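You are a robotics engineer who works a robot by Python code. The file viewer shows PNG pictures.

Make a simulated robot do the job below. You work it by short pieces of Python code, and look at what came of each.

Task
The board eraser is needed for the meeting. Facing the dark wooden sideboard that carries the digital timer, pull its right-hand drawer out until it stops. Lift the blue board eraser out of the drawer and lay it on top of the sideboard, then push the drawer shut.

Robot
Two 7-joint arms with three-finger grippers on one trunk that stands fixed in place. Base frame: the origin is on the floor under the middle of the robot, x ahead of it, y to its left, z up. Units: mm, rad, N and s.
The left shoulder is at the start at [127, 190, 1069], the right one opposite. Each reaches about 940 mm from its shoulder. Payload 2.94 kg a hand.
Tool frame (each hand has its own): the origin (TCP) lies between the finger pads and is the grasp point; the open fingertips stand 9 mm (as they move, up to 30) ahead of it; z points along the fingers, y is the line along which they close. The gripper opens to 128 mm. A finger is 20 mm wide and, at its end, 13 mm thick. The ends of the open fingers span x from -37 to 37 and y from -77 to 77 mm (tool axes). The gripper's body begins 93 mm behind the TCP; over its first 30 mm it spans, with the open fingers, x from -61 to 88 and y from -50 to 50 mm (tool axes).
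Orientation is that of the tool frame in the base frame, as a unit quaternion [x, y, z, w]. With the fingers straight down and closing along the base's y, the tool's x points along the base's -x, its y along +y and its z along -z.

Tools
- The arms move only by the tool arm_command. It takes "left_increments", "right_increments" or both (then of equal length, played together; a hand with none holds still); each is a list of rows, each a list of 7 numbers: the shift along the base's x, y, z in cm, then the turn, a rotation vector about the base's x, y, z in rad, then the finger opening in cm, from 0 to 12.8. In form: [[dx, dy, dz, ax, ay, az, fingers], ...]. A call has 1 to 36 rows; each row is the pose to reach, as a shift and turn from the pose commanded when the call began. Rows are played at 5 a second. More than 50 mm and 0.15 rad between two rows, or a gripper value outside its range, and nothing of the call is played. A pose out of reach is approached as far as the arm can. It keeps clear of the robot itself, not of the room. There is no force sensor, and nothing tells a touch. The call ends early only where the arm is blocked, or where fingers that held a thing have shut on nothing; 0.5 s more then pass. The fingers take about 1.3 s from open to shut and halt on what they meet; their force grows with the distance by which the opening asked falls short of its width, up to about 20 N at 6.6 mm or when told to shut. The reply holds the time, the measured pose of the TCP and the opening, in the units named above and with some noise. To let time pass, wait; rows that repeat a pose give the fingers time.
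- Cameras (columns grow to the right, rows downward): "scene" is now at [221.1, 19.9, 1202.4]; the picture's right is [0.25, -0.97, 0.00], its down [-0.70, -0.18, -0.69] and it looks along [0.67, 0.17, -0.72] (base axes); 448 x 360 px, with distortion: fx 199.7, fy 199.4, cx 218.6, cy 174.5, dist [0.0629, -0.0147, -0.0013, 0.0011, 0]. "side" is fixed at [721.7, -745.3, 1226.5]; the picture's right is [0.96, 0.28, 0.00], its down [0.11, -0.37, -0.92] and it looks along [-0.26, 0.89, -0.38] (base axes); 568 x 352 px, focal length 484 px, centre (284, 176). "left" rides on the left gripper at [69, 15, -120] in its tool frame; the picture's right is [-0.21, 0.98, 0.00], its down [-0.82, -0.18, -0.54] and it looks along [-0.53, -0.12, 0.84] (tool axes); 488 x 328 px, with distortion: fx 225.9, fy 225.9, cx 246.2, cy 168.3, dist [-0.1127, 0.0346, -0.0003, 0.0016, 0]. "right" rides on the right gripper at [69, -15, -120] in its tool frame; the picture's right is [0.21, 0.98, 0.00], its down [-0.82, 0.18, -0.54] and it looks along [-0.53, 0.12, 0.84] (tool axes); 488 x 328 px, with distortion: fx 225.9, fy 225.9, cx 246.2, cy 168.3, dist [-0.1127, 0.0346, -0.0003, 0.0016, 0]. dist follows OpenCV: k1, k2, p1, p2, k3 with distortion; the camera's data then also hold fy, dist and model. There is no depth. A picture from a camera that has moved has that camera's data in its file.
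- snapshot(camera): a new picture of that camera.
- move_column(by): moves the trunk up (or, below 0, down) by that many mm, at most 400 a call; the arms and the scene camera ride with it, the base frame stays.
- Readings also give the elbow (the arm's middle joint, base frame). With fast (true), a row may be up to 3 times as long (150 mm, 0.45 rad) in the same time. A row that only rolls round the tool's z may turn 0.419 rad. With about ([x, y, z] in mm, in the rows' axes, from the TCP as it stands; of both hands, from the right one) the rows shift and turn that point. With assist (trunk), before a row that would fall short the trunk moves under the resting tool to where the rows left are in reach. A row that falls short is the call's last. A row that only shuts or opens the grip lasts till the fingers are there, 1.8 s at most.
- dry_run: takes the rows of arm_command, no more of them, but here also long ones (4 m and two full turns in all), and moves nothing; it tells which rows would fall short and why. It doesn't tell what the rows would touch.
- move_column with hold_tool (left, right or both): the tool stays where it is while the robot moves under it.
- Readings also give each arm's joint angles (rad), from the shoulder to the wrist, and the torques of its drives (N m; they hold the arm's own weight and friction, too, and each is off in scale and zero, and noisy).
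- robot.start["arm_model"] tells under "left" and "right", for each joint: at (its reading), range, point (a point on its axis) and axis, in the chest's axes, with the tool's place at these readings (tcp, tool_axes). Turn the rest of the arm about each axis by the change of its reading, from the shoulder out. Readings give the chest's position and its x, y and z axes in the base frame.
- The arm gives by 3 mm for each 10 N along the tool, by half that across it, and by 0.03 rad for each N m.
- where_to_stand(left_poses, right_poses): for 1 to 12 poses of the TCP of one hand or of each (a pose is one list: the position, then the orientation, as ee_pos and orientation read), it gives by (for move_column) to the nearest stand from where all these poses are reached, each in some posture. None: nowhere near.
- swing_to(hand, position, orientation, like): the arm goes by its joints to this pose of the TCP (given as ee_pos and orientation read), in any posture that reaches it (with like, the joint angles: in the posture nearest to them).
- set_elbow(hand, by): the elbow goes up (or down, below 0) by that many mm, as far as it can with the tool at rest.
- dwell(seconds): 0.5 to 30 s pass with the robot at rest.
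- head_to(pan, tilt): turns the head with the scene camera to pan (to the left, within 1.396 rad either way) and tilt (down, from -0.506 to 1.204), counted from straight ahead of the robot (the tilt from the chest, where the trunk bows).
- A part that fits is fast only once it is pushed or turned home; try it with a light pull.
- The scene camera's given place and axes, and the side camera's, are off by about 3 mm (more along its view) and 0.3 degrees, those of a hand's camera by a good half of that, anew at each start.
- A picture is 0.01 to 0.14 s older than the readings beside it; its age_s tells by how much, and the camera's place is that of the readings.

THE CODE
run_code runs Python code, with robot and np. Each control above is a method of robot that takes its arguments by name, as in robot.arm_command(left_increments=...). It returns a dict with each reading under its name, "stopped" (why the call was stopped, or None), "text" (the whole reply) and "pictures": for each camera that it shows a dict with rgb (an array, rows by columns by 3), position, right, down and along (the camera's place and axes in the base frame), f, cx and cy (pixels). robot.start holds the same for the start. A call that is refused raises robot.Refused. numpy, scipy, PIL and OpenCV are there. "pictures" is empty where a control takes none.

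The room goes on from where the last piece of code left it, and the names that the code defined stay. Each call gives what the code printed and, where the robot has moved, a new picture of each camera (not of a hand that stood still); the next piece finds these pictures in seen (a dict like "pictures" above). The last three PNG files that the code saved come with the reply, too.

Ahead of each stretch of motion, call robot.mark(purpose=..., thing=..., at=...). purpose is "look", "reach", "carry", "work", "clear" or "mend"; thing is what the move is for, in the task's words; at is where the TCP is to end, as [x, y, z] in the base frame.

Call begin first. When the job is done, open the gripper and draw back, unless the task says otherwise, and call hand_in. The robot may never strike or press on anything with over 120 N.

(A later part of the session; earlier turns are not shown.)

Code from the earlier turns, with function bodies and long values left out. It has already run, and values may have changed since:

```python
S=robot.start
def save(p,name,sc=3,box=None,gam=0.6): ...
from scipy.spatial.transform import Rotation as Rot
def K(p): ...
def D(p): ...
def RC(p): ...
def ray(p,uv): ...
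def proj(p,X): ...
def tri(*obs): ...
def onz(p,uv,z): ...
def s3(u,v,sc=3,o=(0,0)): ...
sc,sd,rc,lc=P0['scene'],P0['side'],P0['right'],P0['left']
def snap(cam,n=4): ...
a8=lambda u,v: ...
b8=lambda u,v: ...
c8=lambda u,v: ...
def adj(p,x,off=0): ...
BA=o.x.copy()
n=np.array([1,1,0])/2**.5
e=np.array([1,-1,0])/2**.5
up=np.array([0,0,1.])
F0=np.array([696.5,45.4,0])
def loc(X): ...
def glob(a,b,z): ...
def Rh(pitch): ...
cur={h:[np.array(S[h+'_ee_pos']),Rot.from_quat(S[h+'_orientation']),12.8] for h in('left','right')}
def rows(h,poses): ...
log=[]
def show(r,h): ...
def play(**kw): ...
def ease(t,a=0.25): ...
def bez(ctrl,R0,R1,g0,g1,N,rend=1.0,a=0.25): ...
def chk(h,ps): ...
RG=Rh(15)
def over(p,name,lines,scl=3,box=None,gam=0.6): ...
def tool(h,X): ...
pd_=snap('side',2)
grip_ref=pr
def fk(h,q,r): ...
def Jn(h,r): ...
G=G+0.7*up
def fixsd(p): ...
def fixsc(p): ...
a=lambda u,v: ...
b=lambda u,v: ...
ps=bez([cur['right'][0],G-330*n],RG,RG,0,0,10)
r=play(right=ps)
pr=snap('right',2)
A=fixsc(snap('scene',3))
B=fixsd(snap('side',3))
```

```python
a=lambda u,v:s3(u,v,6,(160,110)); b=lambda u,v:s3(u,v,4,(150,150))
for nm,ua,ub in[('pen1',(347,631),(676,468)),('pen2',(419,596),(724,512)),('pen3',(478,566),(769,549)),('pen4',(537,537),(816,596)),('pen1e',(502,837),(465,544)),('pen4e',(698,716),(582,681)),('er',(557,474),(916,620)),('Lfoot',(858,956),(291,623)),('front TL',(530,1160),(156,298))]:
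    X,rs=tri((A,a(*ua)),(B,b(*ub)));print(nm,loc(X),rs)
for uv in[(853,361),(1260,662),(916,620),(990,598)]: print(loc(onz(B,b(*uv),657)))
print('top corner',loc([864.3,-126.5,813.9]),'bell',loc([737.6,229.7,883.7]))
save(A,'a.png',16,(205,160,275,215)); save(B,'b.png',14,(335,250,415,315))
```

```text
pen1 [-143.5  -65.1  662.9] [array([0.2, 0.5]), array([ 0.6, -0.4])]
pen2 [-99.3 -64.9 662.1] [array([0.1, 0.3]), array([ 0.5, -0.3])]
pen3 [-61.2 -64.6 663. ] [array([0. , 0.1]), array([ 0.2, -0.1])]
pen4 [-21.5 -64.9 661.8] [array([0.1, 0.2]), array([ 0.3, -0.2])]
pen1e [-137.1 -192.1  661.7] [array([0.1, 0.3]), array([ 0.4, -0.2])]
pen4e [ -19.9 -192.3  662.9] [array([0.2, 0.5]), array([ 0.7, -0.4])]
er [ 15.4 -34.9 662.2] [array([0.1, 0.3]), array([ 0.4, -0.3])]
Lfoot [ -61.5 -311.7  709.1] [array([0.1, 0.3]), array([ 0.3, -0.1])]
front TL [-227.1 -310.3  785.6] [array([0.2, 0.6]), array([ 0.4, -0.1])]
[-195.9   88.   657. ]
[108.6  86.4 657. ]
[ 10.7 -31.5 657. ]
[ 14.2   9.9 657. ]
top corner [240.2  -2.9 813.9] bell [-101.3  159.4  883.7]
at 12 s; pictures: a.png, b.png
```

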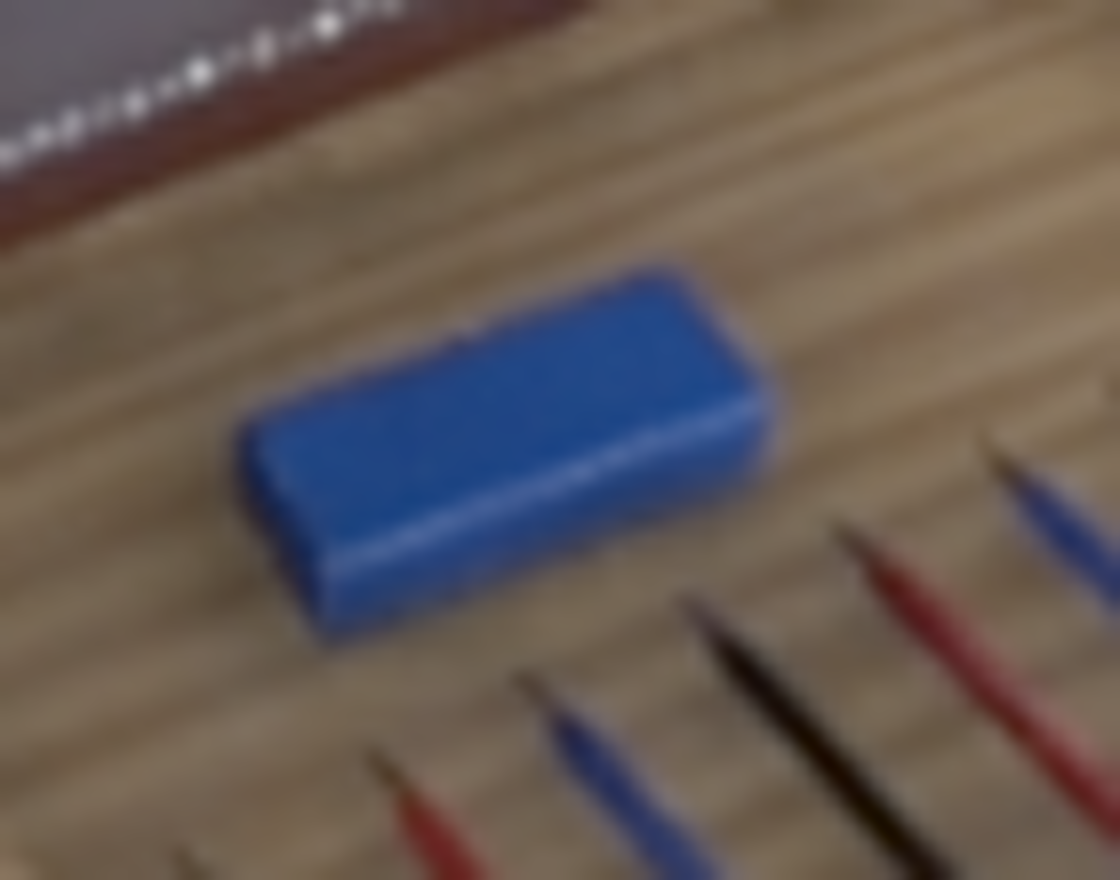

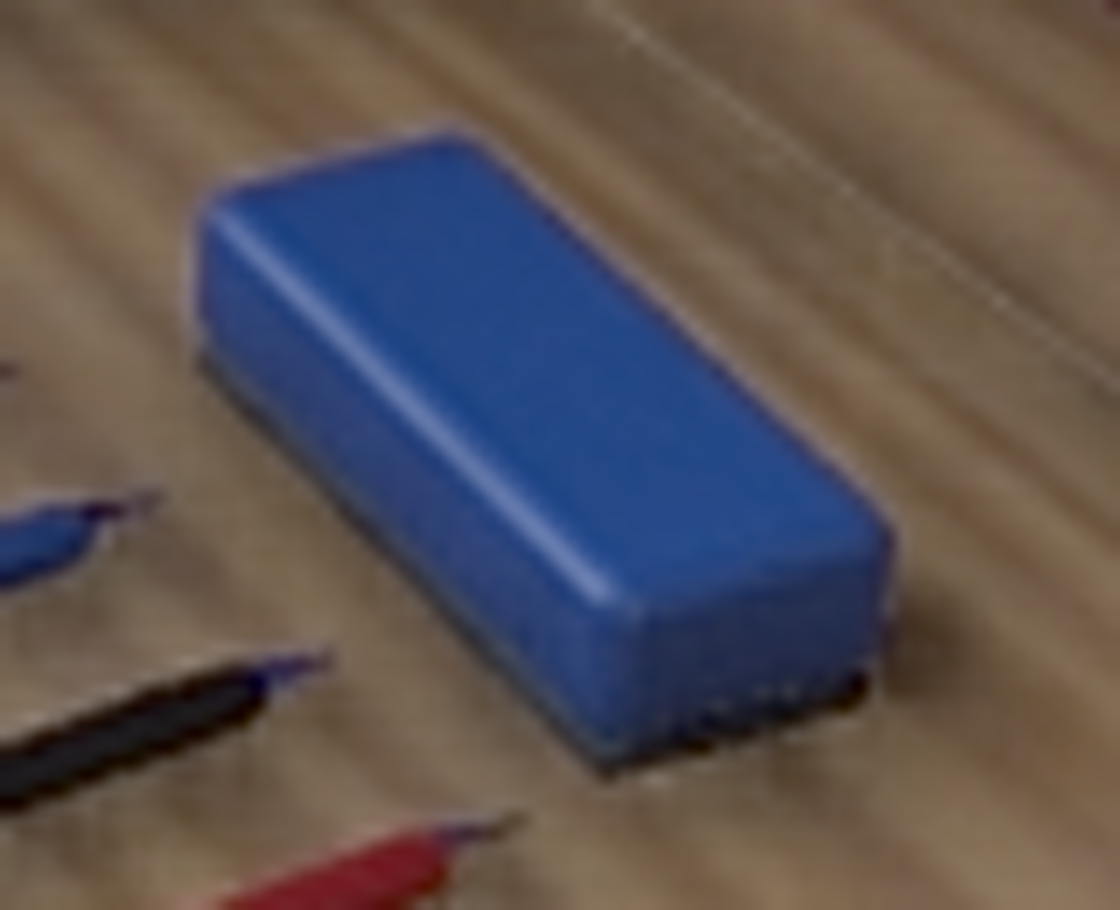

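```python
a=lambda u,v:s3(u,v,16,(205,160)); b=lambda u,v:s3(u,v,14,(335,250))
for nm,ua,ub in[('FL top',(322,568),(196,202)),('FR top',(778,398),(622,615)),('BR top',(675,255),(900,530)),('BL top',(235,425),(460,122)),('FL bot',(328,648),(198,365)),('tip4',(685,595),(332,658)),('tip3',(518,675),(162,495))]:
    X,rs=tri((A,a(*ua)),(B,b(*ub)));print(nm,loc(X),rs)
# outline of the gripper, from the right hand as it stands
Tr=np.array(r['right_ee_pos']);Rr=Rot.from_quat(r['right_orientation'])
def box(x0,x1,y0,y1,z0,z1): return [[x0,y0,z0],[x1,y0,z0],[x1,y1,z0],[x0,y1,z0],[x0,y0,z0],[x0,y0,z1],[x1,y0,z1],[x1,y0,z0],[x1,y0,z1],[x1,y1,z1],[x1,y1,z0],[x1,y1,z1],[x0,y1,z1],[x0,y1,z0],[x0,y1,z1],[x0,y0,z1]]
over(B,'a.png',[Tr+Rr.apply(box(-45,45,-45,45,-93,-150))],6,(0,250,260,352))
save(B,'b.png',6,(250,0,450,100))
```

```text
FL top [-93.4 -26.1 686.2] [array([0.1, 0.5]), array([ 0.6, -0.5])]
FR top [ 14.1 -35.6 686.3] [array([0.1, 0.2]), array([ 0.3, -0.3])]
BR top [ 18.7   7.5 688.2] [array([0.1, 0.3]), array([ 0.4, -0.4])]
BL top [-89.2  16.3 687.9] [array([-0. , -0.1]), array([-0.1,  0.1])]
FL bot [-91.4 -26.2 658.9] [array([0.1, 0.3]), array([ 0.3, -0.3])]
tip4 [-21.2 -54.6 663. ] [array([0.1, 0.2]), array([ 0.3, -0.2])]
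tip3 [-62.8 -53.5 662.9] [array([0. , 0.1]), array([ 0.1, -0.1])]
at 12 s; pictures: a.png, b.png
```

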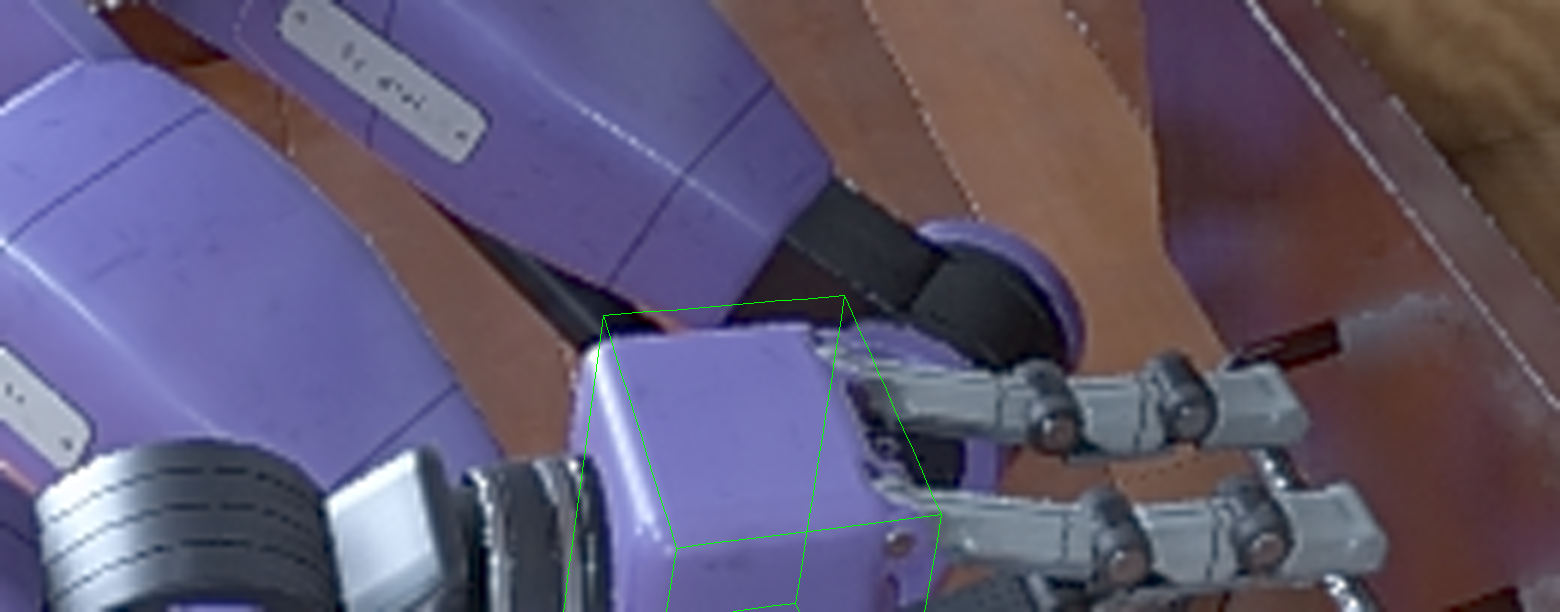

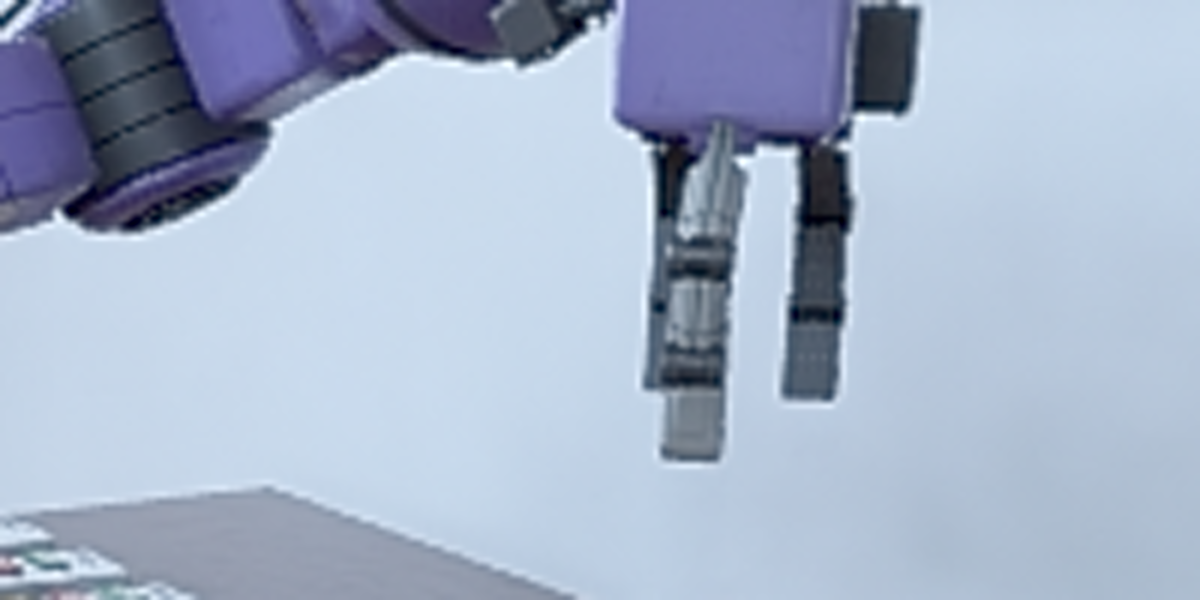

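```python
def intool(p,r,h):
    T=np.array(r[h+'_ee_pos']);R=Rot.from_quat(r[h+'_orientation']).inv();q=dict(p)
    q['position']=R.apply(p['position']-T)
    for k in('right','down','along'): q[k]=R.apply(p[k])
    return q
c1=intool(fixsc(sc),log[0],'right'); d1=intool(B,log[0],'right'); d2=intool(B,log[1],'right'); d4=intool(B,log[3],'right'); c4=intool(A,log[3],'right')
a=lambda u,v:s3(u,v,10,(210,140)); b=lambda u,v:s3(u,v,8,(290,220)); b4=lambda u,v:s3(u,v,6,(0,250))
print('rear-left corner',tri((c1,a(878,777)),(d2,b(66,252)),(d4,b4(597,355))))
print('knuckle far',tri((d2,b(490,372)),(d4,b4(1055,432))))
print('knuckle near',tri((d2,b(640,497)),(d4,b4(1122,565))))
print('base pin',tri((d2,b(462,440)),(d4,b4(900,545))))
bx=[box(-45,45,-38,38,-100,-156)]
over(d2|{'rgb':pd_['rgb']},'a.png',bx,8,(260,220,420,340))
over(intool(fixsc(sc),S,'left'),'b.png',bx,8,(10,0,170,100))
over(c4,'c.png',bx,10,(320,250,448,360))
```

```text
rear-left corner (array([  37.9,   41.4, -151.5]), [array([0.4, 0.3]), array([-0.1,  0.6]), array([ 1. , -1.1])])
knuckle far (array([ 14.7,  21.4, -45.4]), [array([0.1, 0.2]), array([-0.1, -0.3])])
knuckle near (array([-39.9,  21.7, -45.9]), [array([0. , 0.1]), array([-0. , -0.1])])
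base pin (array([ -42.6,   38.8, -101.6]), [array([0.3, 0.7]), array([-0.2, -0.9])])
at 12 s; pictures: a.png, b.png, c.png
```

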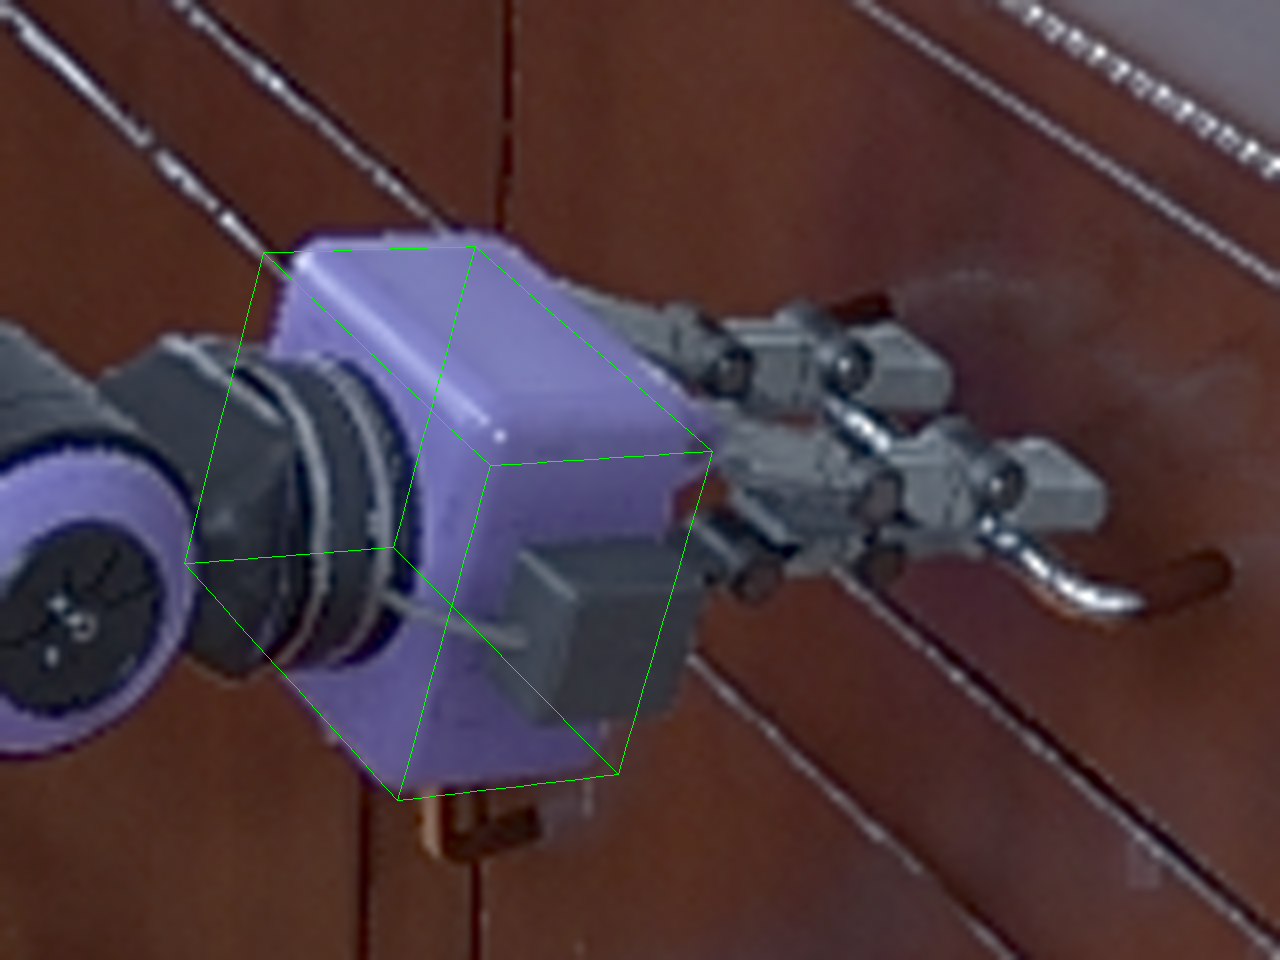

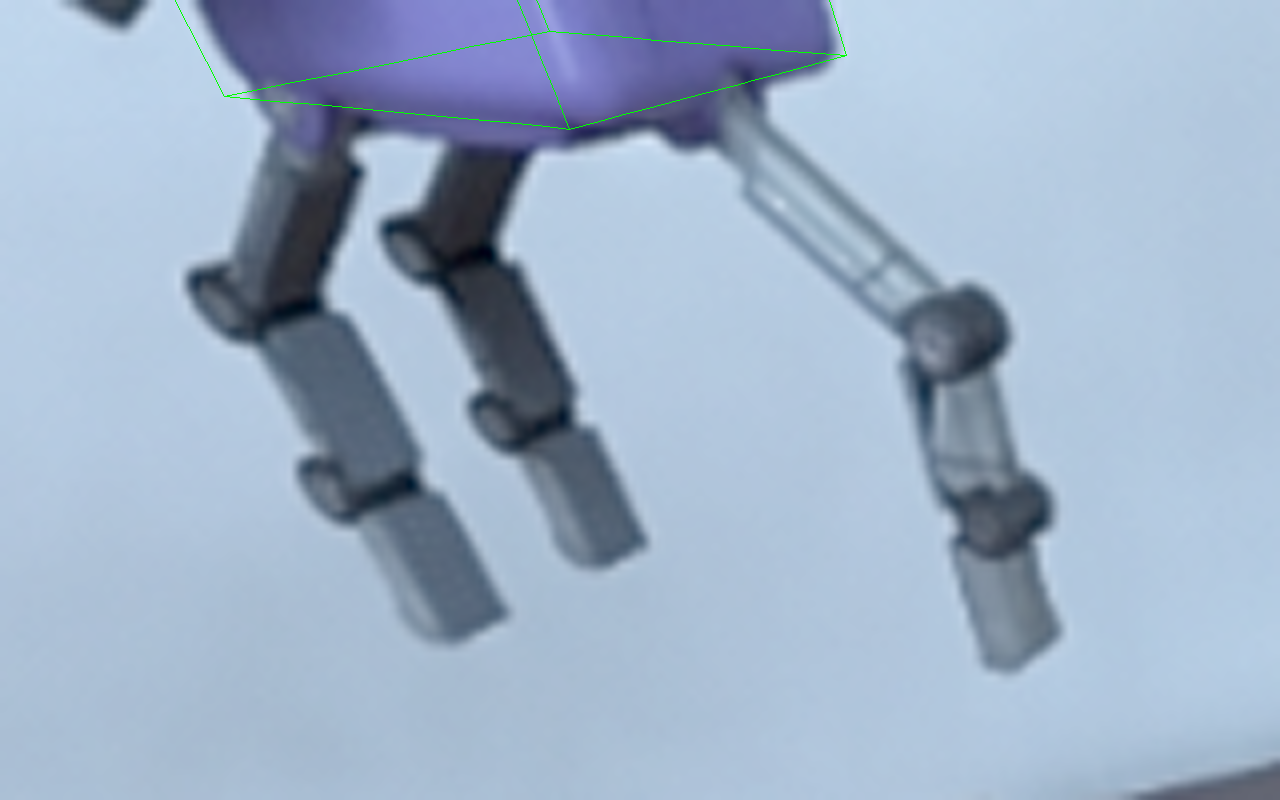

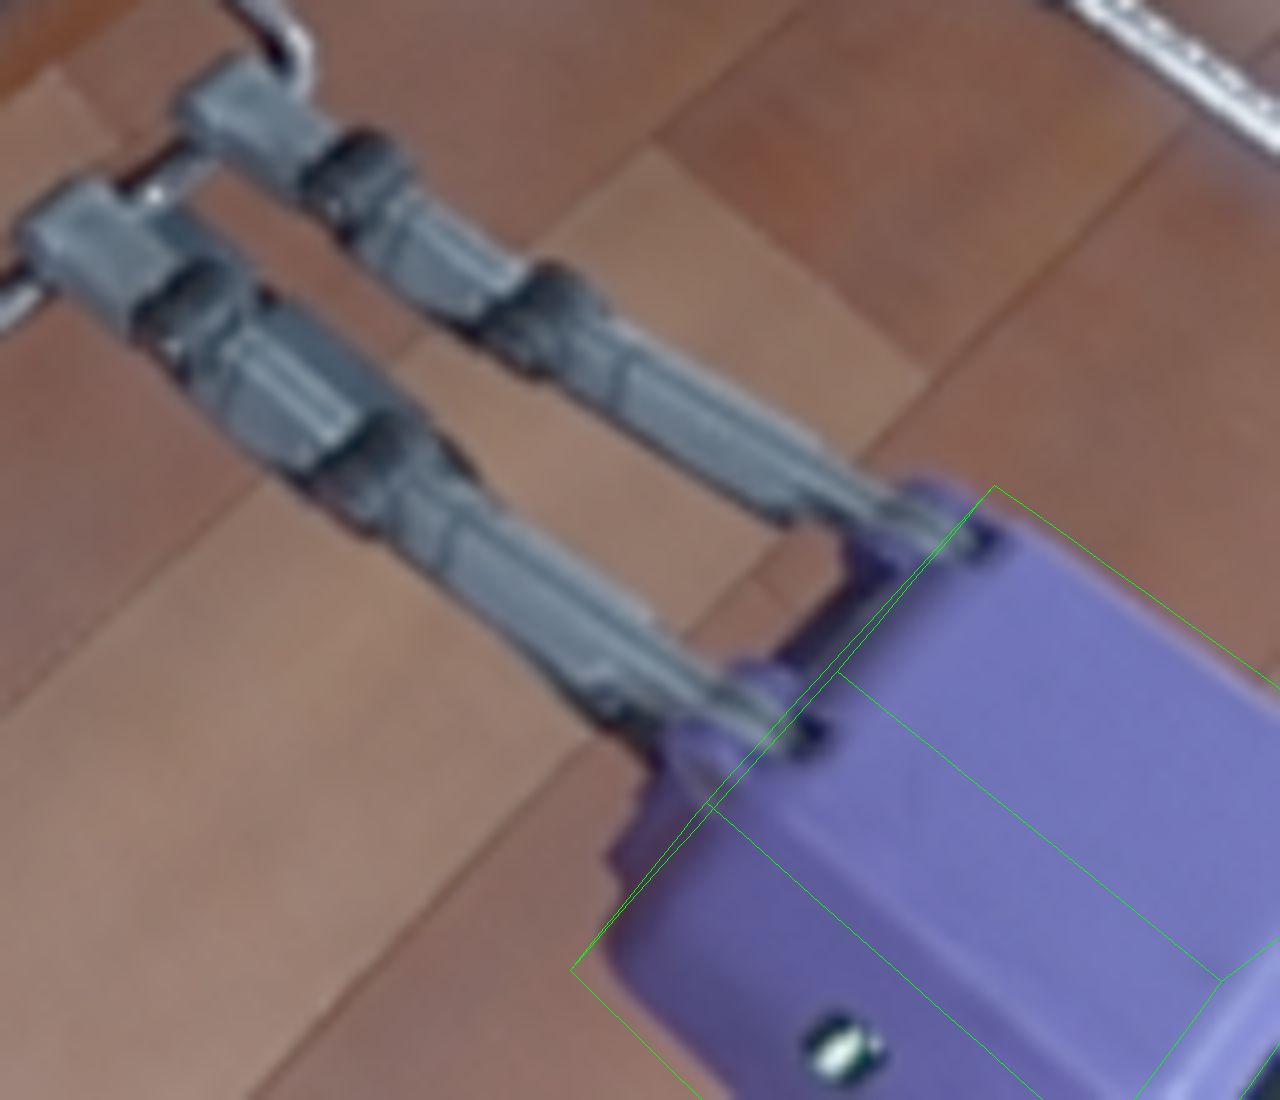

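```python
def fixl(p):
    # mount error carried with the camera
    R0=RC(lc);R=RC(p);M=R.T@R0
    return adj(p,np.r_[M@BA[18:21],M@BA[21:24]],.5)
def fixr(p):
    R0=RC(rc);R=RC(p);M=R.T@R0
    return adj(p,np.r_[M@BA[12:15],M@BA[15:18]],.5)
Ln=lambda b_,z,e0=-450,e1=240:[glob(e0,b_,z),glob((e0+e1)/2,b_,z),glob(e1,b_,z)]
over(fixl(lc),'a.png',[Ln(0,812),Ln(-10,812)],8,(70,0,200,140))
over(fixr(grip_ref),'b.png',[Ln(0,786,-100),Ln(0,812,-100),Ln(0,627,-100)],3)
over(fixsd(sd),'c.png',[Ln(0,786),Ln(0,812)],12,(450,260,550,345))
```

```text
at 12 s; pictures: a.png, b.png, c.png
```

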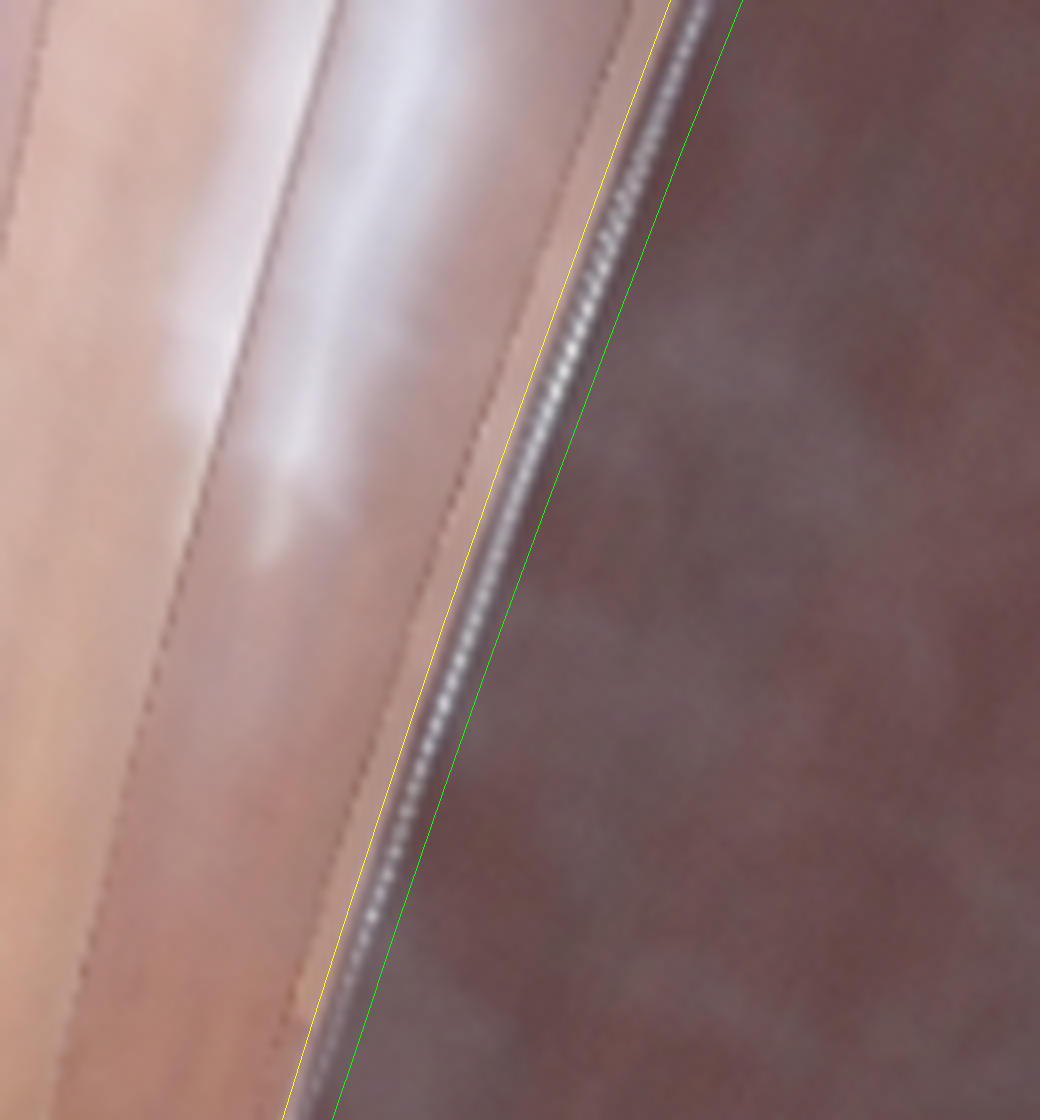

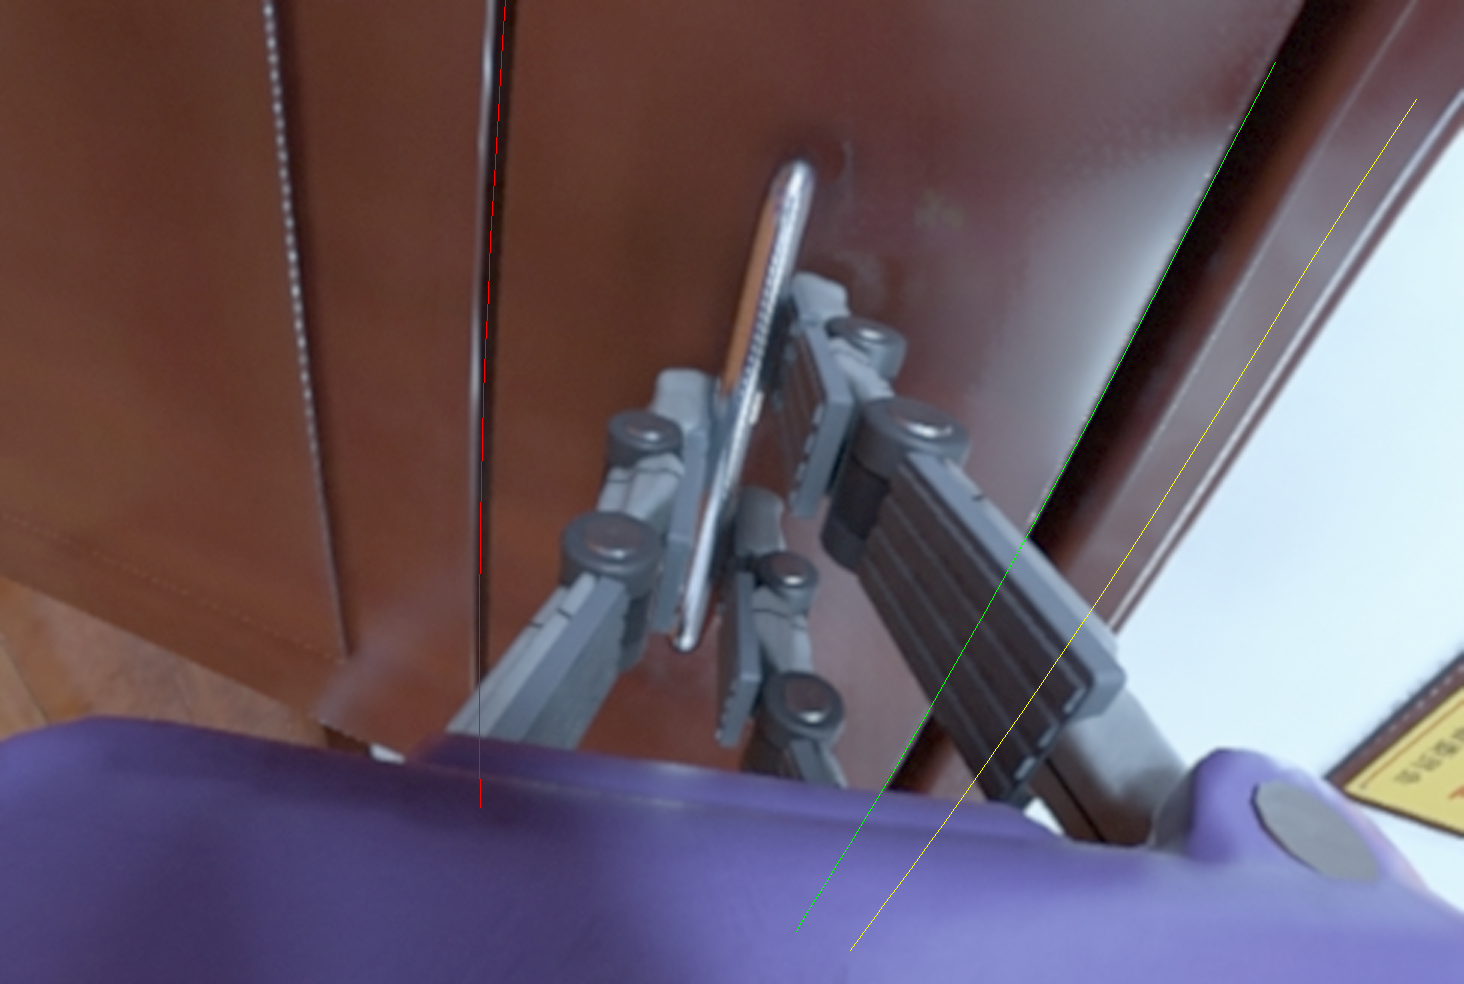

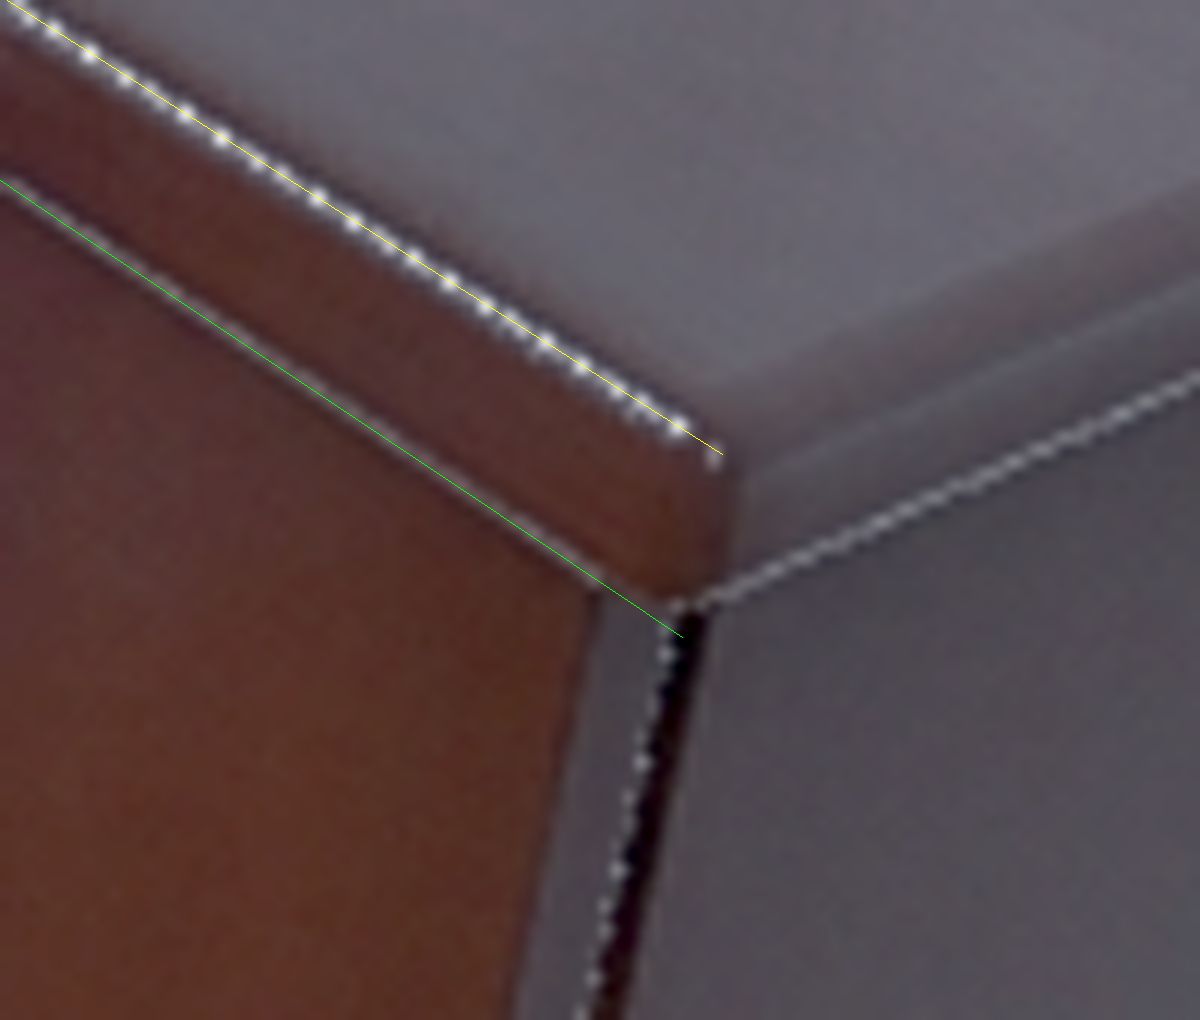

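```python
def nz(p,uv):
    o,d=ray(p,uv); o=np.array([(o-F0)@n,o[2]]); d=np.array([d@n,d[2]]); return o,d/np.linalg.norm(d)
def isect(*ls):
    M=np.array([[d[1],-d[0]] for o,d in ls]); b_=np.array([m@o for m,(o,d) in zip(M,ls)])
    x=np.linalg.lstsq(M,b_,rcond=None)[0]; return x.round(1),(M@x-b_).round(1)
l_s=nz(fixl(lc),s3(489,520,8,(70,0))); l_h=nz(fixl(lc),s3(572,352,8,(70,0)))
r_s=nz(fixr(grip_ref),s3(1300,357)); r_h=nz(fixr(grip_ref),s3(1300,337)); r_lo=nz(fixr(grip_ref),s3(1290,178))
s_h=nz(fixsd(sd),s3(317,197,12,(450,260))); c_h=nz(fixsc(sc),a8(303,406)); r0_h=nz(fixr(rc),c8(400,658)); s_lo=nz(B,s3(1000,350,4,(150,150)))
print('silh',isect(l_s,r_s),'hl',isect(l_h,r_h,s_h,c_h,r0_h),'low',isect(r_lo,s_lo))
```

```text
silh (array([ -7.7, 816.6]), array([-0., -0.])) hl (array([ -4.7, 815.7]), array([ 0.2,  0.2,  0.1, -0.9,  0.6])) low (array([ -4. , 797.3]), array([0., 0.]))
at 12 s; pictures: none, as the robot has not moved
```

```python
def RL(th,yaw=-4.9):
    t=np.radians(th); nn=Rot.from_euler('z',yaw,degrees=True).apply(n)
    y=nn*np.cos(t)+up*np.sin(t); z=nn*np.sin(t)-up*np.cos(t)
    return Rot.from_matrix(np.c_[np.cross(y,z),y,z])
def Ltip(w): return 30-58*(1-np.sqrt(1-((w/2+17.6-37)/58)**2))
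def outline(w):
    L=Ltip(w);h=w/2;P=[]
    prof=np.array([[h,L-60],[h,L],[h+13,L],[h+17,L-22],[h+23,L-33],[h+22,L-60],[h+27.5,L-75],[h+24,L-84],[45,-100]])
    Q=np.vstack([np.linspace(a,b,8) for a,b in zip(prof,prof[1:])])
    for x in(-40,-15,15,40): P+=[[x,y,z] for y,z in Q]
    for x in(-10,10): P+=[[x,-y,z] for y,z in Q]
    for z in np.linspace(-98,-156,12):
        P+=[[x,y,z] for x in(-43,43) for y in(-45,45)]+[[90,y,z] for y in(-8,38)]+[[-61,y,z] for y in(-18,18)]
    return np.array(P)
def locs(X): d=X-F0; return np.c_[d@e,d@n,d[:,2]]
def boxd(Q,lo,hi):
    d=np.maximum(np.array(lo)-Q,Q-np.array(hi)); return (np.linalg.norm(np.maximum(d,0),axis=1)+np.minimum(d.max(1),0)).min()
ER=np.array([-37.5,-9.5,658.]);ERyaw=-4.9
def clear(p,R,g):
    Q=locs(p+R.apply(outline(g*10)))
    Qe=Rot.from_euler('z',-ERyaw,degrees=True).apply(Q-ER)
    return dict(top=round(boxd(Q,[-1200,-7,792],[245,480,818]),1),floor=round(Q[:,2].min()-658,1),er=round(boxd(Qe,[-54,-22,0],[54,22,30]),1),bell=round(boxd(Q,[-146,114,818],[-56,204,890])),timer=round(boxd(Q,[-460,200,818],[-225,320,920])))
TH=23;RE=RL(TH)
def tcp_from_tip(a_,b_,z,R,w): return glob(a_,b_,z)-R.apply([0,0,Ltip(w)])
GE=tcp_from_tip(-33,-10.5,658+15.8,RE,55)
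print(loc(GE),clear(GE,RE,5.5),clear(GE,RE,4.4))
ze=RE.as_matrix()[:,2];ye=RE.as_matrix()[:,1]
for d in(0,10,20,30,40,50):
    for s in(0,5,10,15): print(d,s,clear(GE-d*ze-s*ye,RE,5.5))
```

```text
[-34.  -22.  700.9] {'top': np.float64(-0.9), 'floor': np.float64(-0.0), 'er': np.float64(2.7), 'bell': 113, 'timer': 240} {'top': np.float64(1.1), 'floor': np.float64(1.7), 'er': np.float64(-2.2), 'bell': 119, 'timer': 240}
0 0 {'top': np.float64(-0.9), 'floor': np.float64(-0.0), 'er': np.float64(2.7), 'bell': 113, 'timer': 240}
0 5 {'top': np.float64(3.7), 'floor': np.float64(-2.0), 'er': np.float64(-1.9), 'bell': 118, 'timer': 244}
0 10 {'top': np.float64(8.5), 'floor': np.float64(-3.9), 'er': np.float64(-6.5), 'bell': 123, 'timer': 248}
0 15 {'top': np.float64(13.5), 'floor': np.float64(-5.9), 'er': np.float64(-9.3), 'bell': 128, 'timer': 253}
10 0 {'top': np.float64(-0.4), 'floor': np.float64(9.2), 'er': np.float64(5.8), 'bell': 113, 'timer': 243}
10 5 {'top': np.float64(2.4), 'floor': np.float64(7.2), 'er': np.float64(3.8), 'bell': 118, 'timer': 247}
10 10 {'top': np.float64(6.8), 'floor': np.float64(5.3), 'er': np.float64(1.8), 'bell': 123, 'timer': 251}
10 15 {'top': np.float64(11.7), 'floor': np.float64(3.3), 'er': np.float64(-0.1), 'bell': 128, 'timer': 256}
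20 0 {'top': np.float64(-3.3), 'floor': np.float64(18.4), 'er': np.float64(11.7), 'bell': 113, 'timer': 247}
20 5 {'top': np.float64(1.3), 'floor': np.float64(16.4), 'er': np.float64(13.0), 'bell': 118, 'timer': 251}
20 10 {'top': np.float64(5.9), 'floor': np.float64(14.5), 'er': np.float64(11.0), 'bell': 123, 'timer': 255}
20 15 {'top': np.float64(10.8), 'floor': np.float64(12.5), 'er': np.float64(9.1), 'bell': 128, 'timer': 259}
30 0 {'top': np.float64(-4.7), 'floor': np.float64(27.6), 'er': np.float64(15.9), 'bell': 115, 'timer': 250}
30 5 {'top': np.float64(-1.1), 'floor': np.float64(25.6), 'er': np.float64(20.3), 'bell': 119, 'timer': 254}
30 10 {'top': np.float64(2.6), 'floor': np.float64(23.7), 'er': np.float64(20.3), 'bell': 124, 'timer': 257}
30 15 {'top': np.float64(7.2), 'floor': np.float64(21.7), 'er': np.float64(18.3), 'bell': 129, 'timer': 261}
40 0 {'top': np.float64(-5.7), 'floor': np.float64(36.8), 'er': np.float64(22.9), 'bell': 117, 'timer': 250}
40 5 {'top': np.float64(-1.2), 'floor': np.float64(34.8), 'er': np.float64(26.1), 'bell': 121, 'timer': 254}
40 10 {'top': np.float64(3.4), 'floor': np.float64(32.9), 'er': np.float64(29.5), 'bell': 126, 'timer': 258}
40 15 {'top': np.float64(8.0), 'floor': np.float64(30.9), 'er': np.float64(27.5), 'bell': 131, 'timer': 262}
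50 0 {'top': np.float64(-2.4), 'floor': np.float64(46.0), 'er': np.float64(31.5), 'bell': 117, 'timer': 251}
50 5 {'top': np.float64(2.1), 'floor': np.float64(44.0), 'er': np.float64(34.0), 'bell': 122, 'timer': 255}
50 10 {'top': np.float64(6.8), 'floor': np.float64(42.1), 'er': np.float64(36.9), 'bell': 127, 'timer': 259}
50 15 {'top': np.float64(11.4), 'floor': np.float64(40.1), 'er': np.float64(36.7), 'bell': 132, 'timer': 262}
at 12 s; pictures: none, as the robot has not moved
```

```python
TH=24.5;RE=RL(TH); ze=RE.as_matrix()[:,2];ye=RE.as_matrix()[:,1]
GE=tcp_from_tip(-38,-9.5,658+16,RE,56)
print(loc(GE),clear(GE,RE,5.6))
PREL=GE-28*ze-14*ye
ps=bez([cur['left'][0],glob(-130,-70,1010),glob(-48,-125,815),PREL],cur['left'][1],RE,12.8,5.6,18,rend=0.8,a=0.3)
chk('left',ps)
for p,R,g in ps: print(loc(p),round(g,1),{k:float(v) for k,v in clear(p,R,min(12.8,g+0.0)).items()})
rp=cur['right'][0]+6.3*n; rp[2]=712.8
pr_=bez([cur['right'][0],rp],RG,RG,0,0,3); pr_+= [pr_[-1]]*15
print(robot.dry_run(left_increments=rows('left',ps),right_increments=rows('right',pr_))['text'])
R2=RL(14.5,-1)
fut=[ps[6],ps[12],ps[-1],(GE,RE,5.6),(glob(-41,-34,697),R2,5),(glob(-41,-80,800),R2,5),(glob(-20,-50,900),R2,5),(glob(30,80,900),R2,5),(glob(30,80,857),R2,5),(glob(30,80,857),RL(0,0),5),(glob(30,80,950),RL(0,0),5)]
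print(robot.dry_run(left_increments=rows('left',fut))['text'])
```

```text
[-39.  -21.6 700.7] {'top': np.float64(1.0), 'floor': np.float64(-1.0), 'er': np.float64(3.4), 'bell': 114, 'timer': 240}
max step 41.3 0.096 18
[-286.9  142.3 1035.7] 12.7 {'top': 207.8, 'floor': 367.8, 'er': 372.6, 'bell': 159.0, 'timer': 106.0}
[-280.1  133.2 1034.4] 12.5 {'top': 204.0, 'floor': 364.0, 'er': 365.7, 'bell': 155.0, 'timer': 105.0}
[-268.7  118.  1031.7] 12.1 {'top': 197.3, 'floor': 357.3, 'er': 354.4, 'bell': 150.0, 'timer': 102.0}
[-252.7   97.1 1026.8] 11.5 {'top': 187.4, 'floor': 347.4, 'er': 339.2, 'bell': 145.0, 'timer': 100.0}
[-232.1   70.8 1018.5] 10.8 {'top': 173.7, 'floor': 333.7, 'er': 320.5, 'bell': 141.0, 'timer': 102.0}
[-207.7   40.9 1005.4] 10.1 {'top': 156.2, 'floor': 316.0, 'er': 297.7, 'bell': 115.0, 'timer': 115.0}
[-183.2   12.4  988.3] 9.3 {'top': 138.5, 'floor': 295.0, 'er': 272.7, 'bell': 97.0, 'timer': 140.0}
[-159.2  -13.8  967.2] 8.6 {'top': 121.0, 'floor': 270.8, 'er': 247.1, 'bell': 90.0, 'timer': 167.0}
[-136.   -36.9  942. ] 7.9 {'top': 104.9, 'floor': 243.2, 'er': 221.0, 'bell': 97.0, 'timer': 192.0}
[-113.9  -56.1  912.8] 7.2 {'top': 80.0, 'floor': 212.3, 'er': 194.3, 'bell': 112.0, 'timer': 216.0}
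[-93.6 -70.4 879.9] 6.6 {'top': 51.9, 'floor': 178.5, 'er': 165.8, 'bell': 130.0, 'timer': 236.0}
[-75.4 -78.7 843.7] 6.1 {'top': 24.8, 'floor': 142.0, 'er': 134.7, 'bell': 140.0, 'timer': 252.0}
[-60.4 -79.7 805.9] 5.8 {'top': 20.0, 'floor': 104.2, 'er': 102.2, 'bell': 143.0, 'timer': 262.0}
[-50.5 -73.8 773.5] 5.6 {'top': 18.6, 'floor': 71.8, 'er': 70.6, 'bell': 141.0, 'timer': 265.0}
[-45.  -64.4 749.1] 5.6 {'top': 16.6, 'floor': 47.4, 'er': 46.0, 'bell': 138.0, 'timer': 264.0}
[-42.4 -55.  732.6] 5.6 {'top': 12.7, 'floor': 30.9, 'er': 29.5, 'bell': 135.0, 'timer': 261.0}
[-41.4 -48.3 723.4] 5.6 {'top': 7.6, 'floor': 21.6, 'er': 20.3, 'bell': 131.0, 'timer': 258.0}
[-41.1 -45.9 720.4] 5.6 {'top': 7.9, 'floor': 18.7, 'er': 17.3, 'bell': 129.0, 'timer': 258.0}
every row is in reach
left hand would fall short: row 11 (row 11: the arm would meet the robot's body; short by 47.0 mm and 0.0 rad; the last pose is in reach with the trunk moved by 50.0 mm; with assist the robot looks for a place from which the rows are in reach)
at 12 s; pictures: scene, side
```

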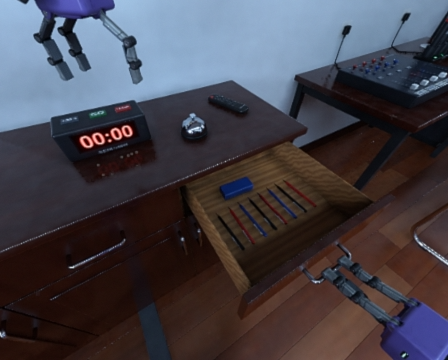

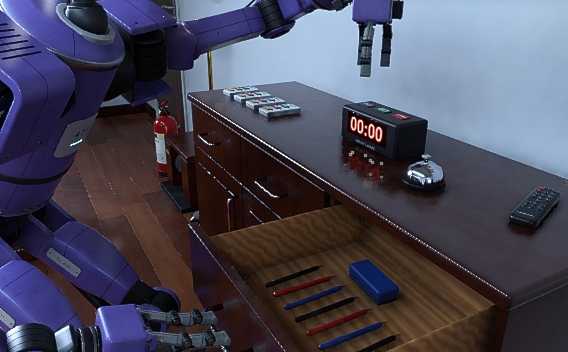

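```python
robot.mark(purpose='reach',thing='blue board eraser',at=list(GE))
r=play(left=ps,right=pr_)
for h in('left','right'): print(h,'err',loc(r[h+'_ee_pos'])-loc(cur[h][0]))
def erbox(c=None,yaw=None):
    c=ER if c is None else c; yaw=ERyaw if yaw is None else yaw
    Q=Rot.from_euler('z',yaw,degrees=True).apply(box(-54,54,-22,22,0,30))+c
    return [glob(*q) for q in Q]
def fing(r,h='left'):
    w=r[h+'_grip_width'];L=Ltip(w);T=np.array(r[h+'_ee_pos']);R=Rot.from_quat(r[h+'_orientation'])
    return [T+R.apply(box(x0,x0+20,s*w/2,s*(w/2+13),L-28,L)) for x0,s in((17,1),(-37,1),(-10,-1))]
L1=snap('left',4);A1=fixsc(snap('scene',4));B1=fixsd(snap('side',4));r1=r
over(fixl(L1),'a.png',[erbox()]+fing(r),4,(90,0,400,270))
over(A1,'b.png',[erbox()]+fing(r),10,(180,110,310,230))
over(B1,'c.png',[erbox()]+fing(r),7,(280,140,440,330))
```

```text
time_s 15.6
stopped None
left_ee_pos [636.0, 41.2, 720.1]
left_orientation [0.412, 0.886, 0.193, 0.087]
left_grip_width 57.1
left_joint angles [1.96, 0.798, -1.503, 1.735, 1.058, -1.553, 0.579]
left_joint torques [26.42, 6.27, 11.33, 2.02, -0.83, -0.34, 0.04]
left_elbow [475.8, 293.4, 1022.6]
chest position [79.4, -0.1, 1070.3]
cmd [635.   42.  720.4]
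time_s 15.6
stopped None
right_ee_pos [438.0, -213.5, 714.1]
right_orientation [0.302, 0.733, 0.563, 0.233]
right_grip_width 10.1
right_joint angles [-0.024, 1.335, -0.225, 2.178, -2.388, -0.288, -1.52]
right_joint torques [0.0, 10.76, 6.38, 6.0, -0.05, -1.45, -0.09]
right_elbow [64.8, -552.3, 969.1]
chest position [79.4, -0.1, 1070.3]
cmd [ 436.6 -213.8  712.8]
left err [ 1.3  0.2 -0.3]
right err [0.8 1.1 1.3]
at 16 s; pictures: scene, left, side, a.png, b.png, c.png
```

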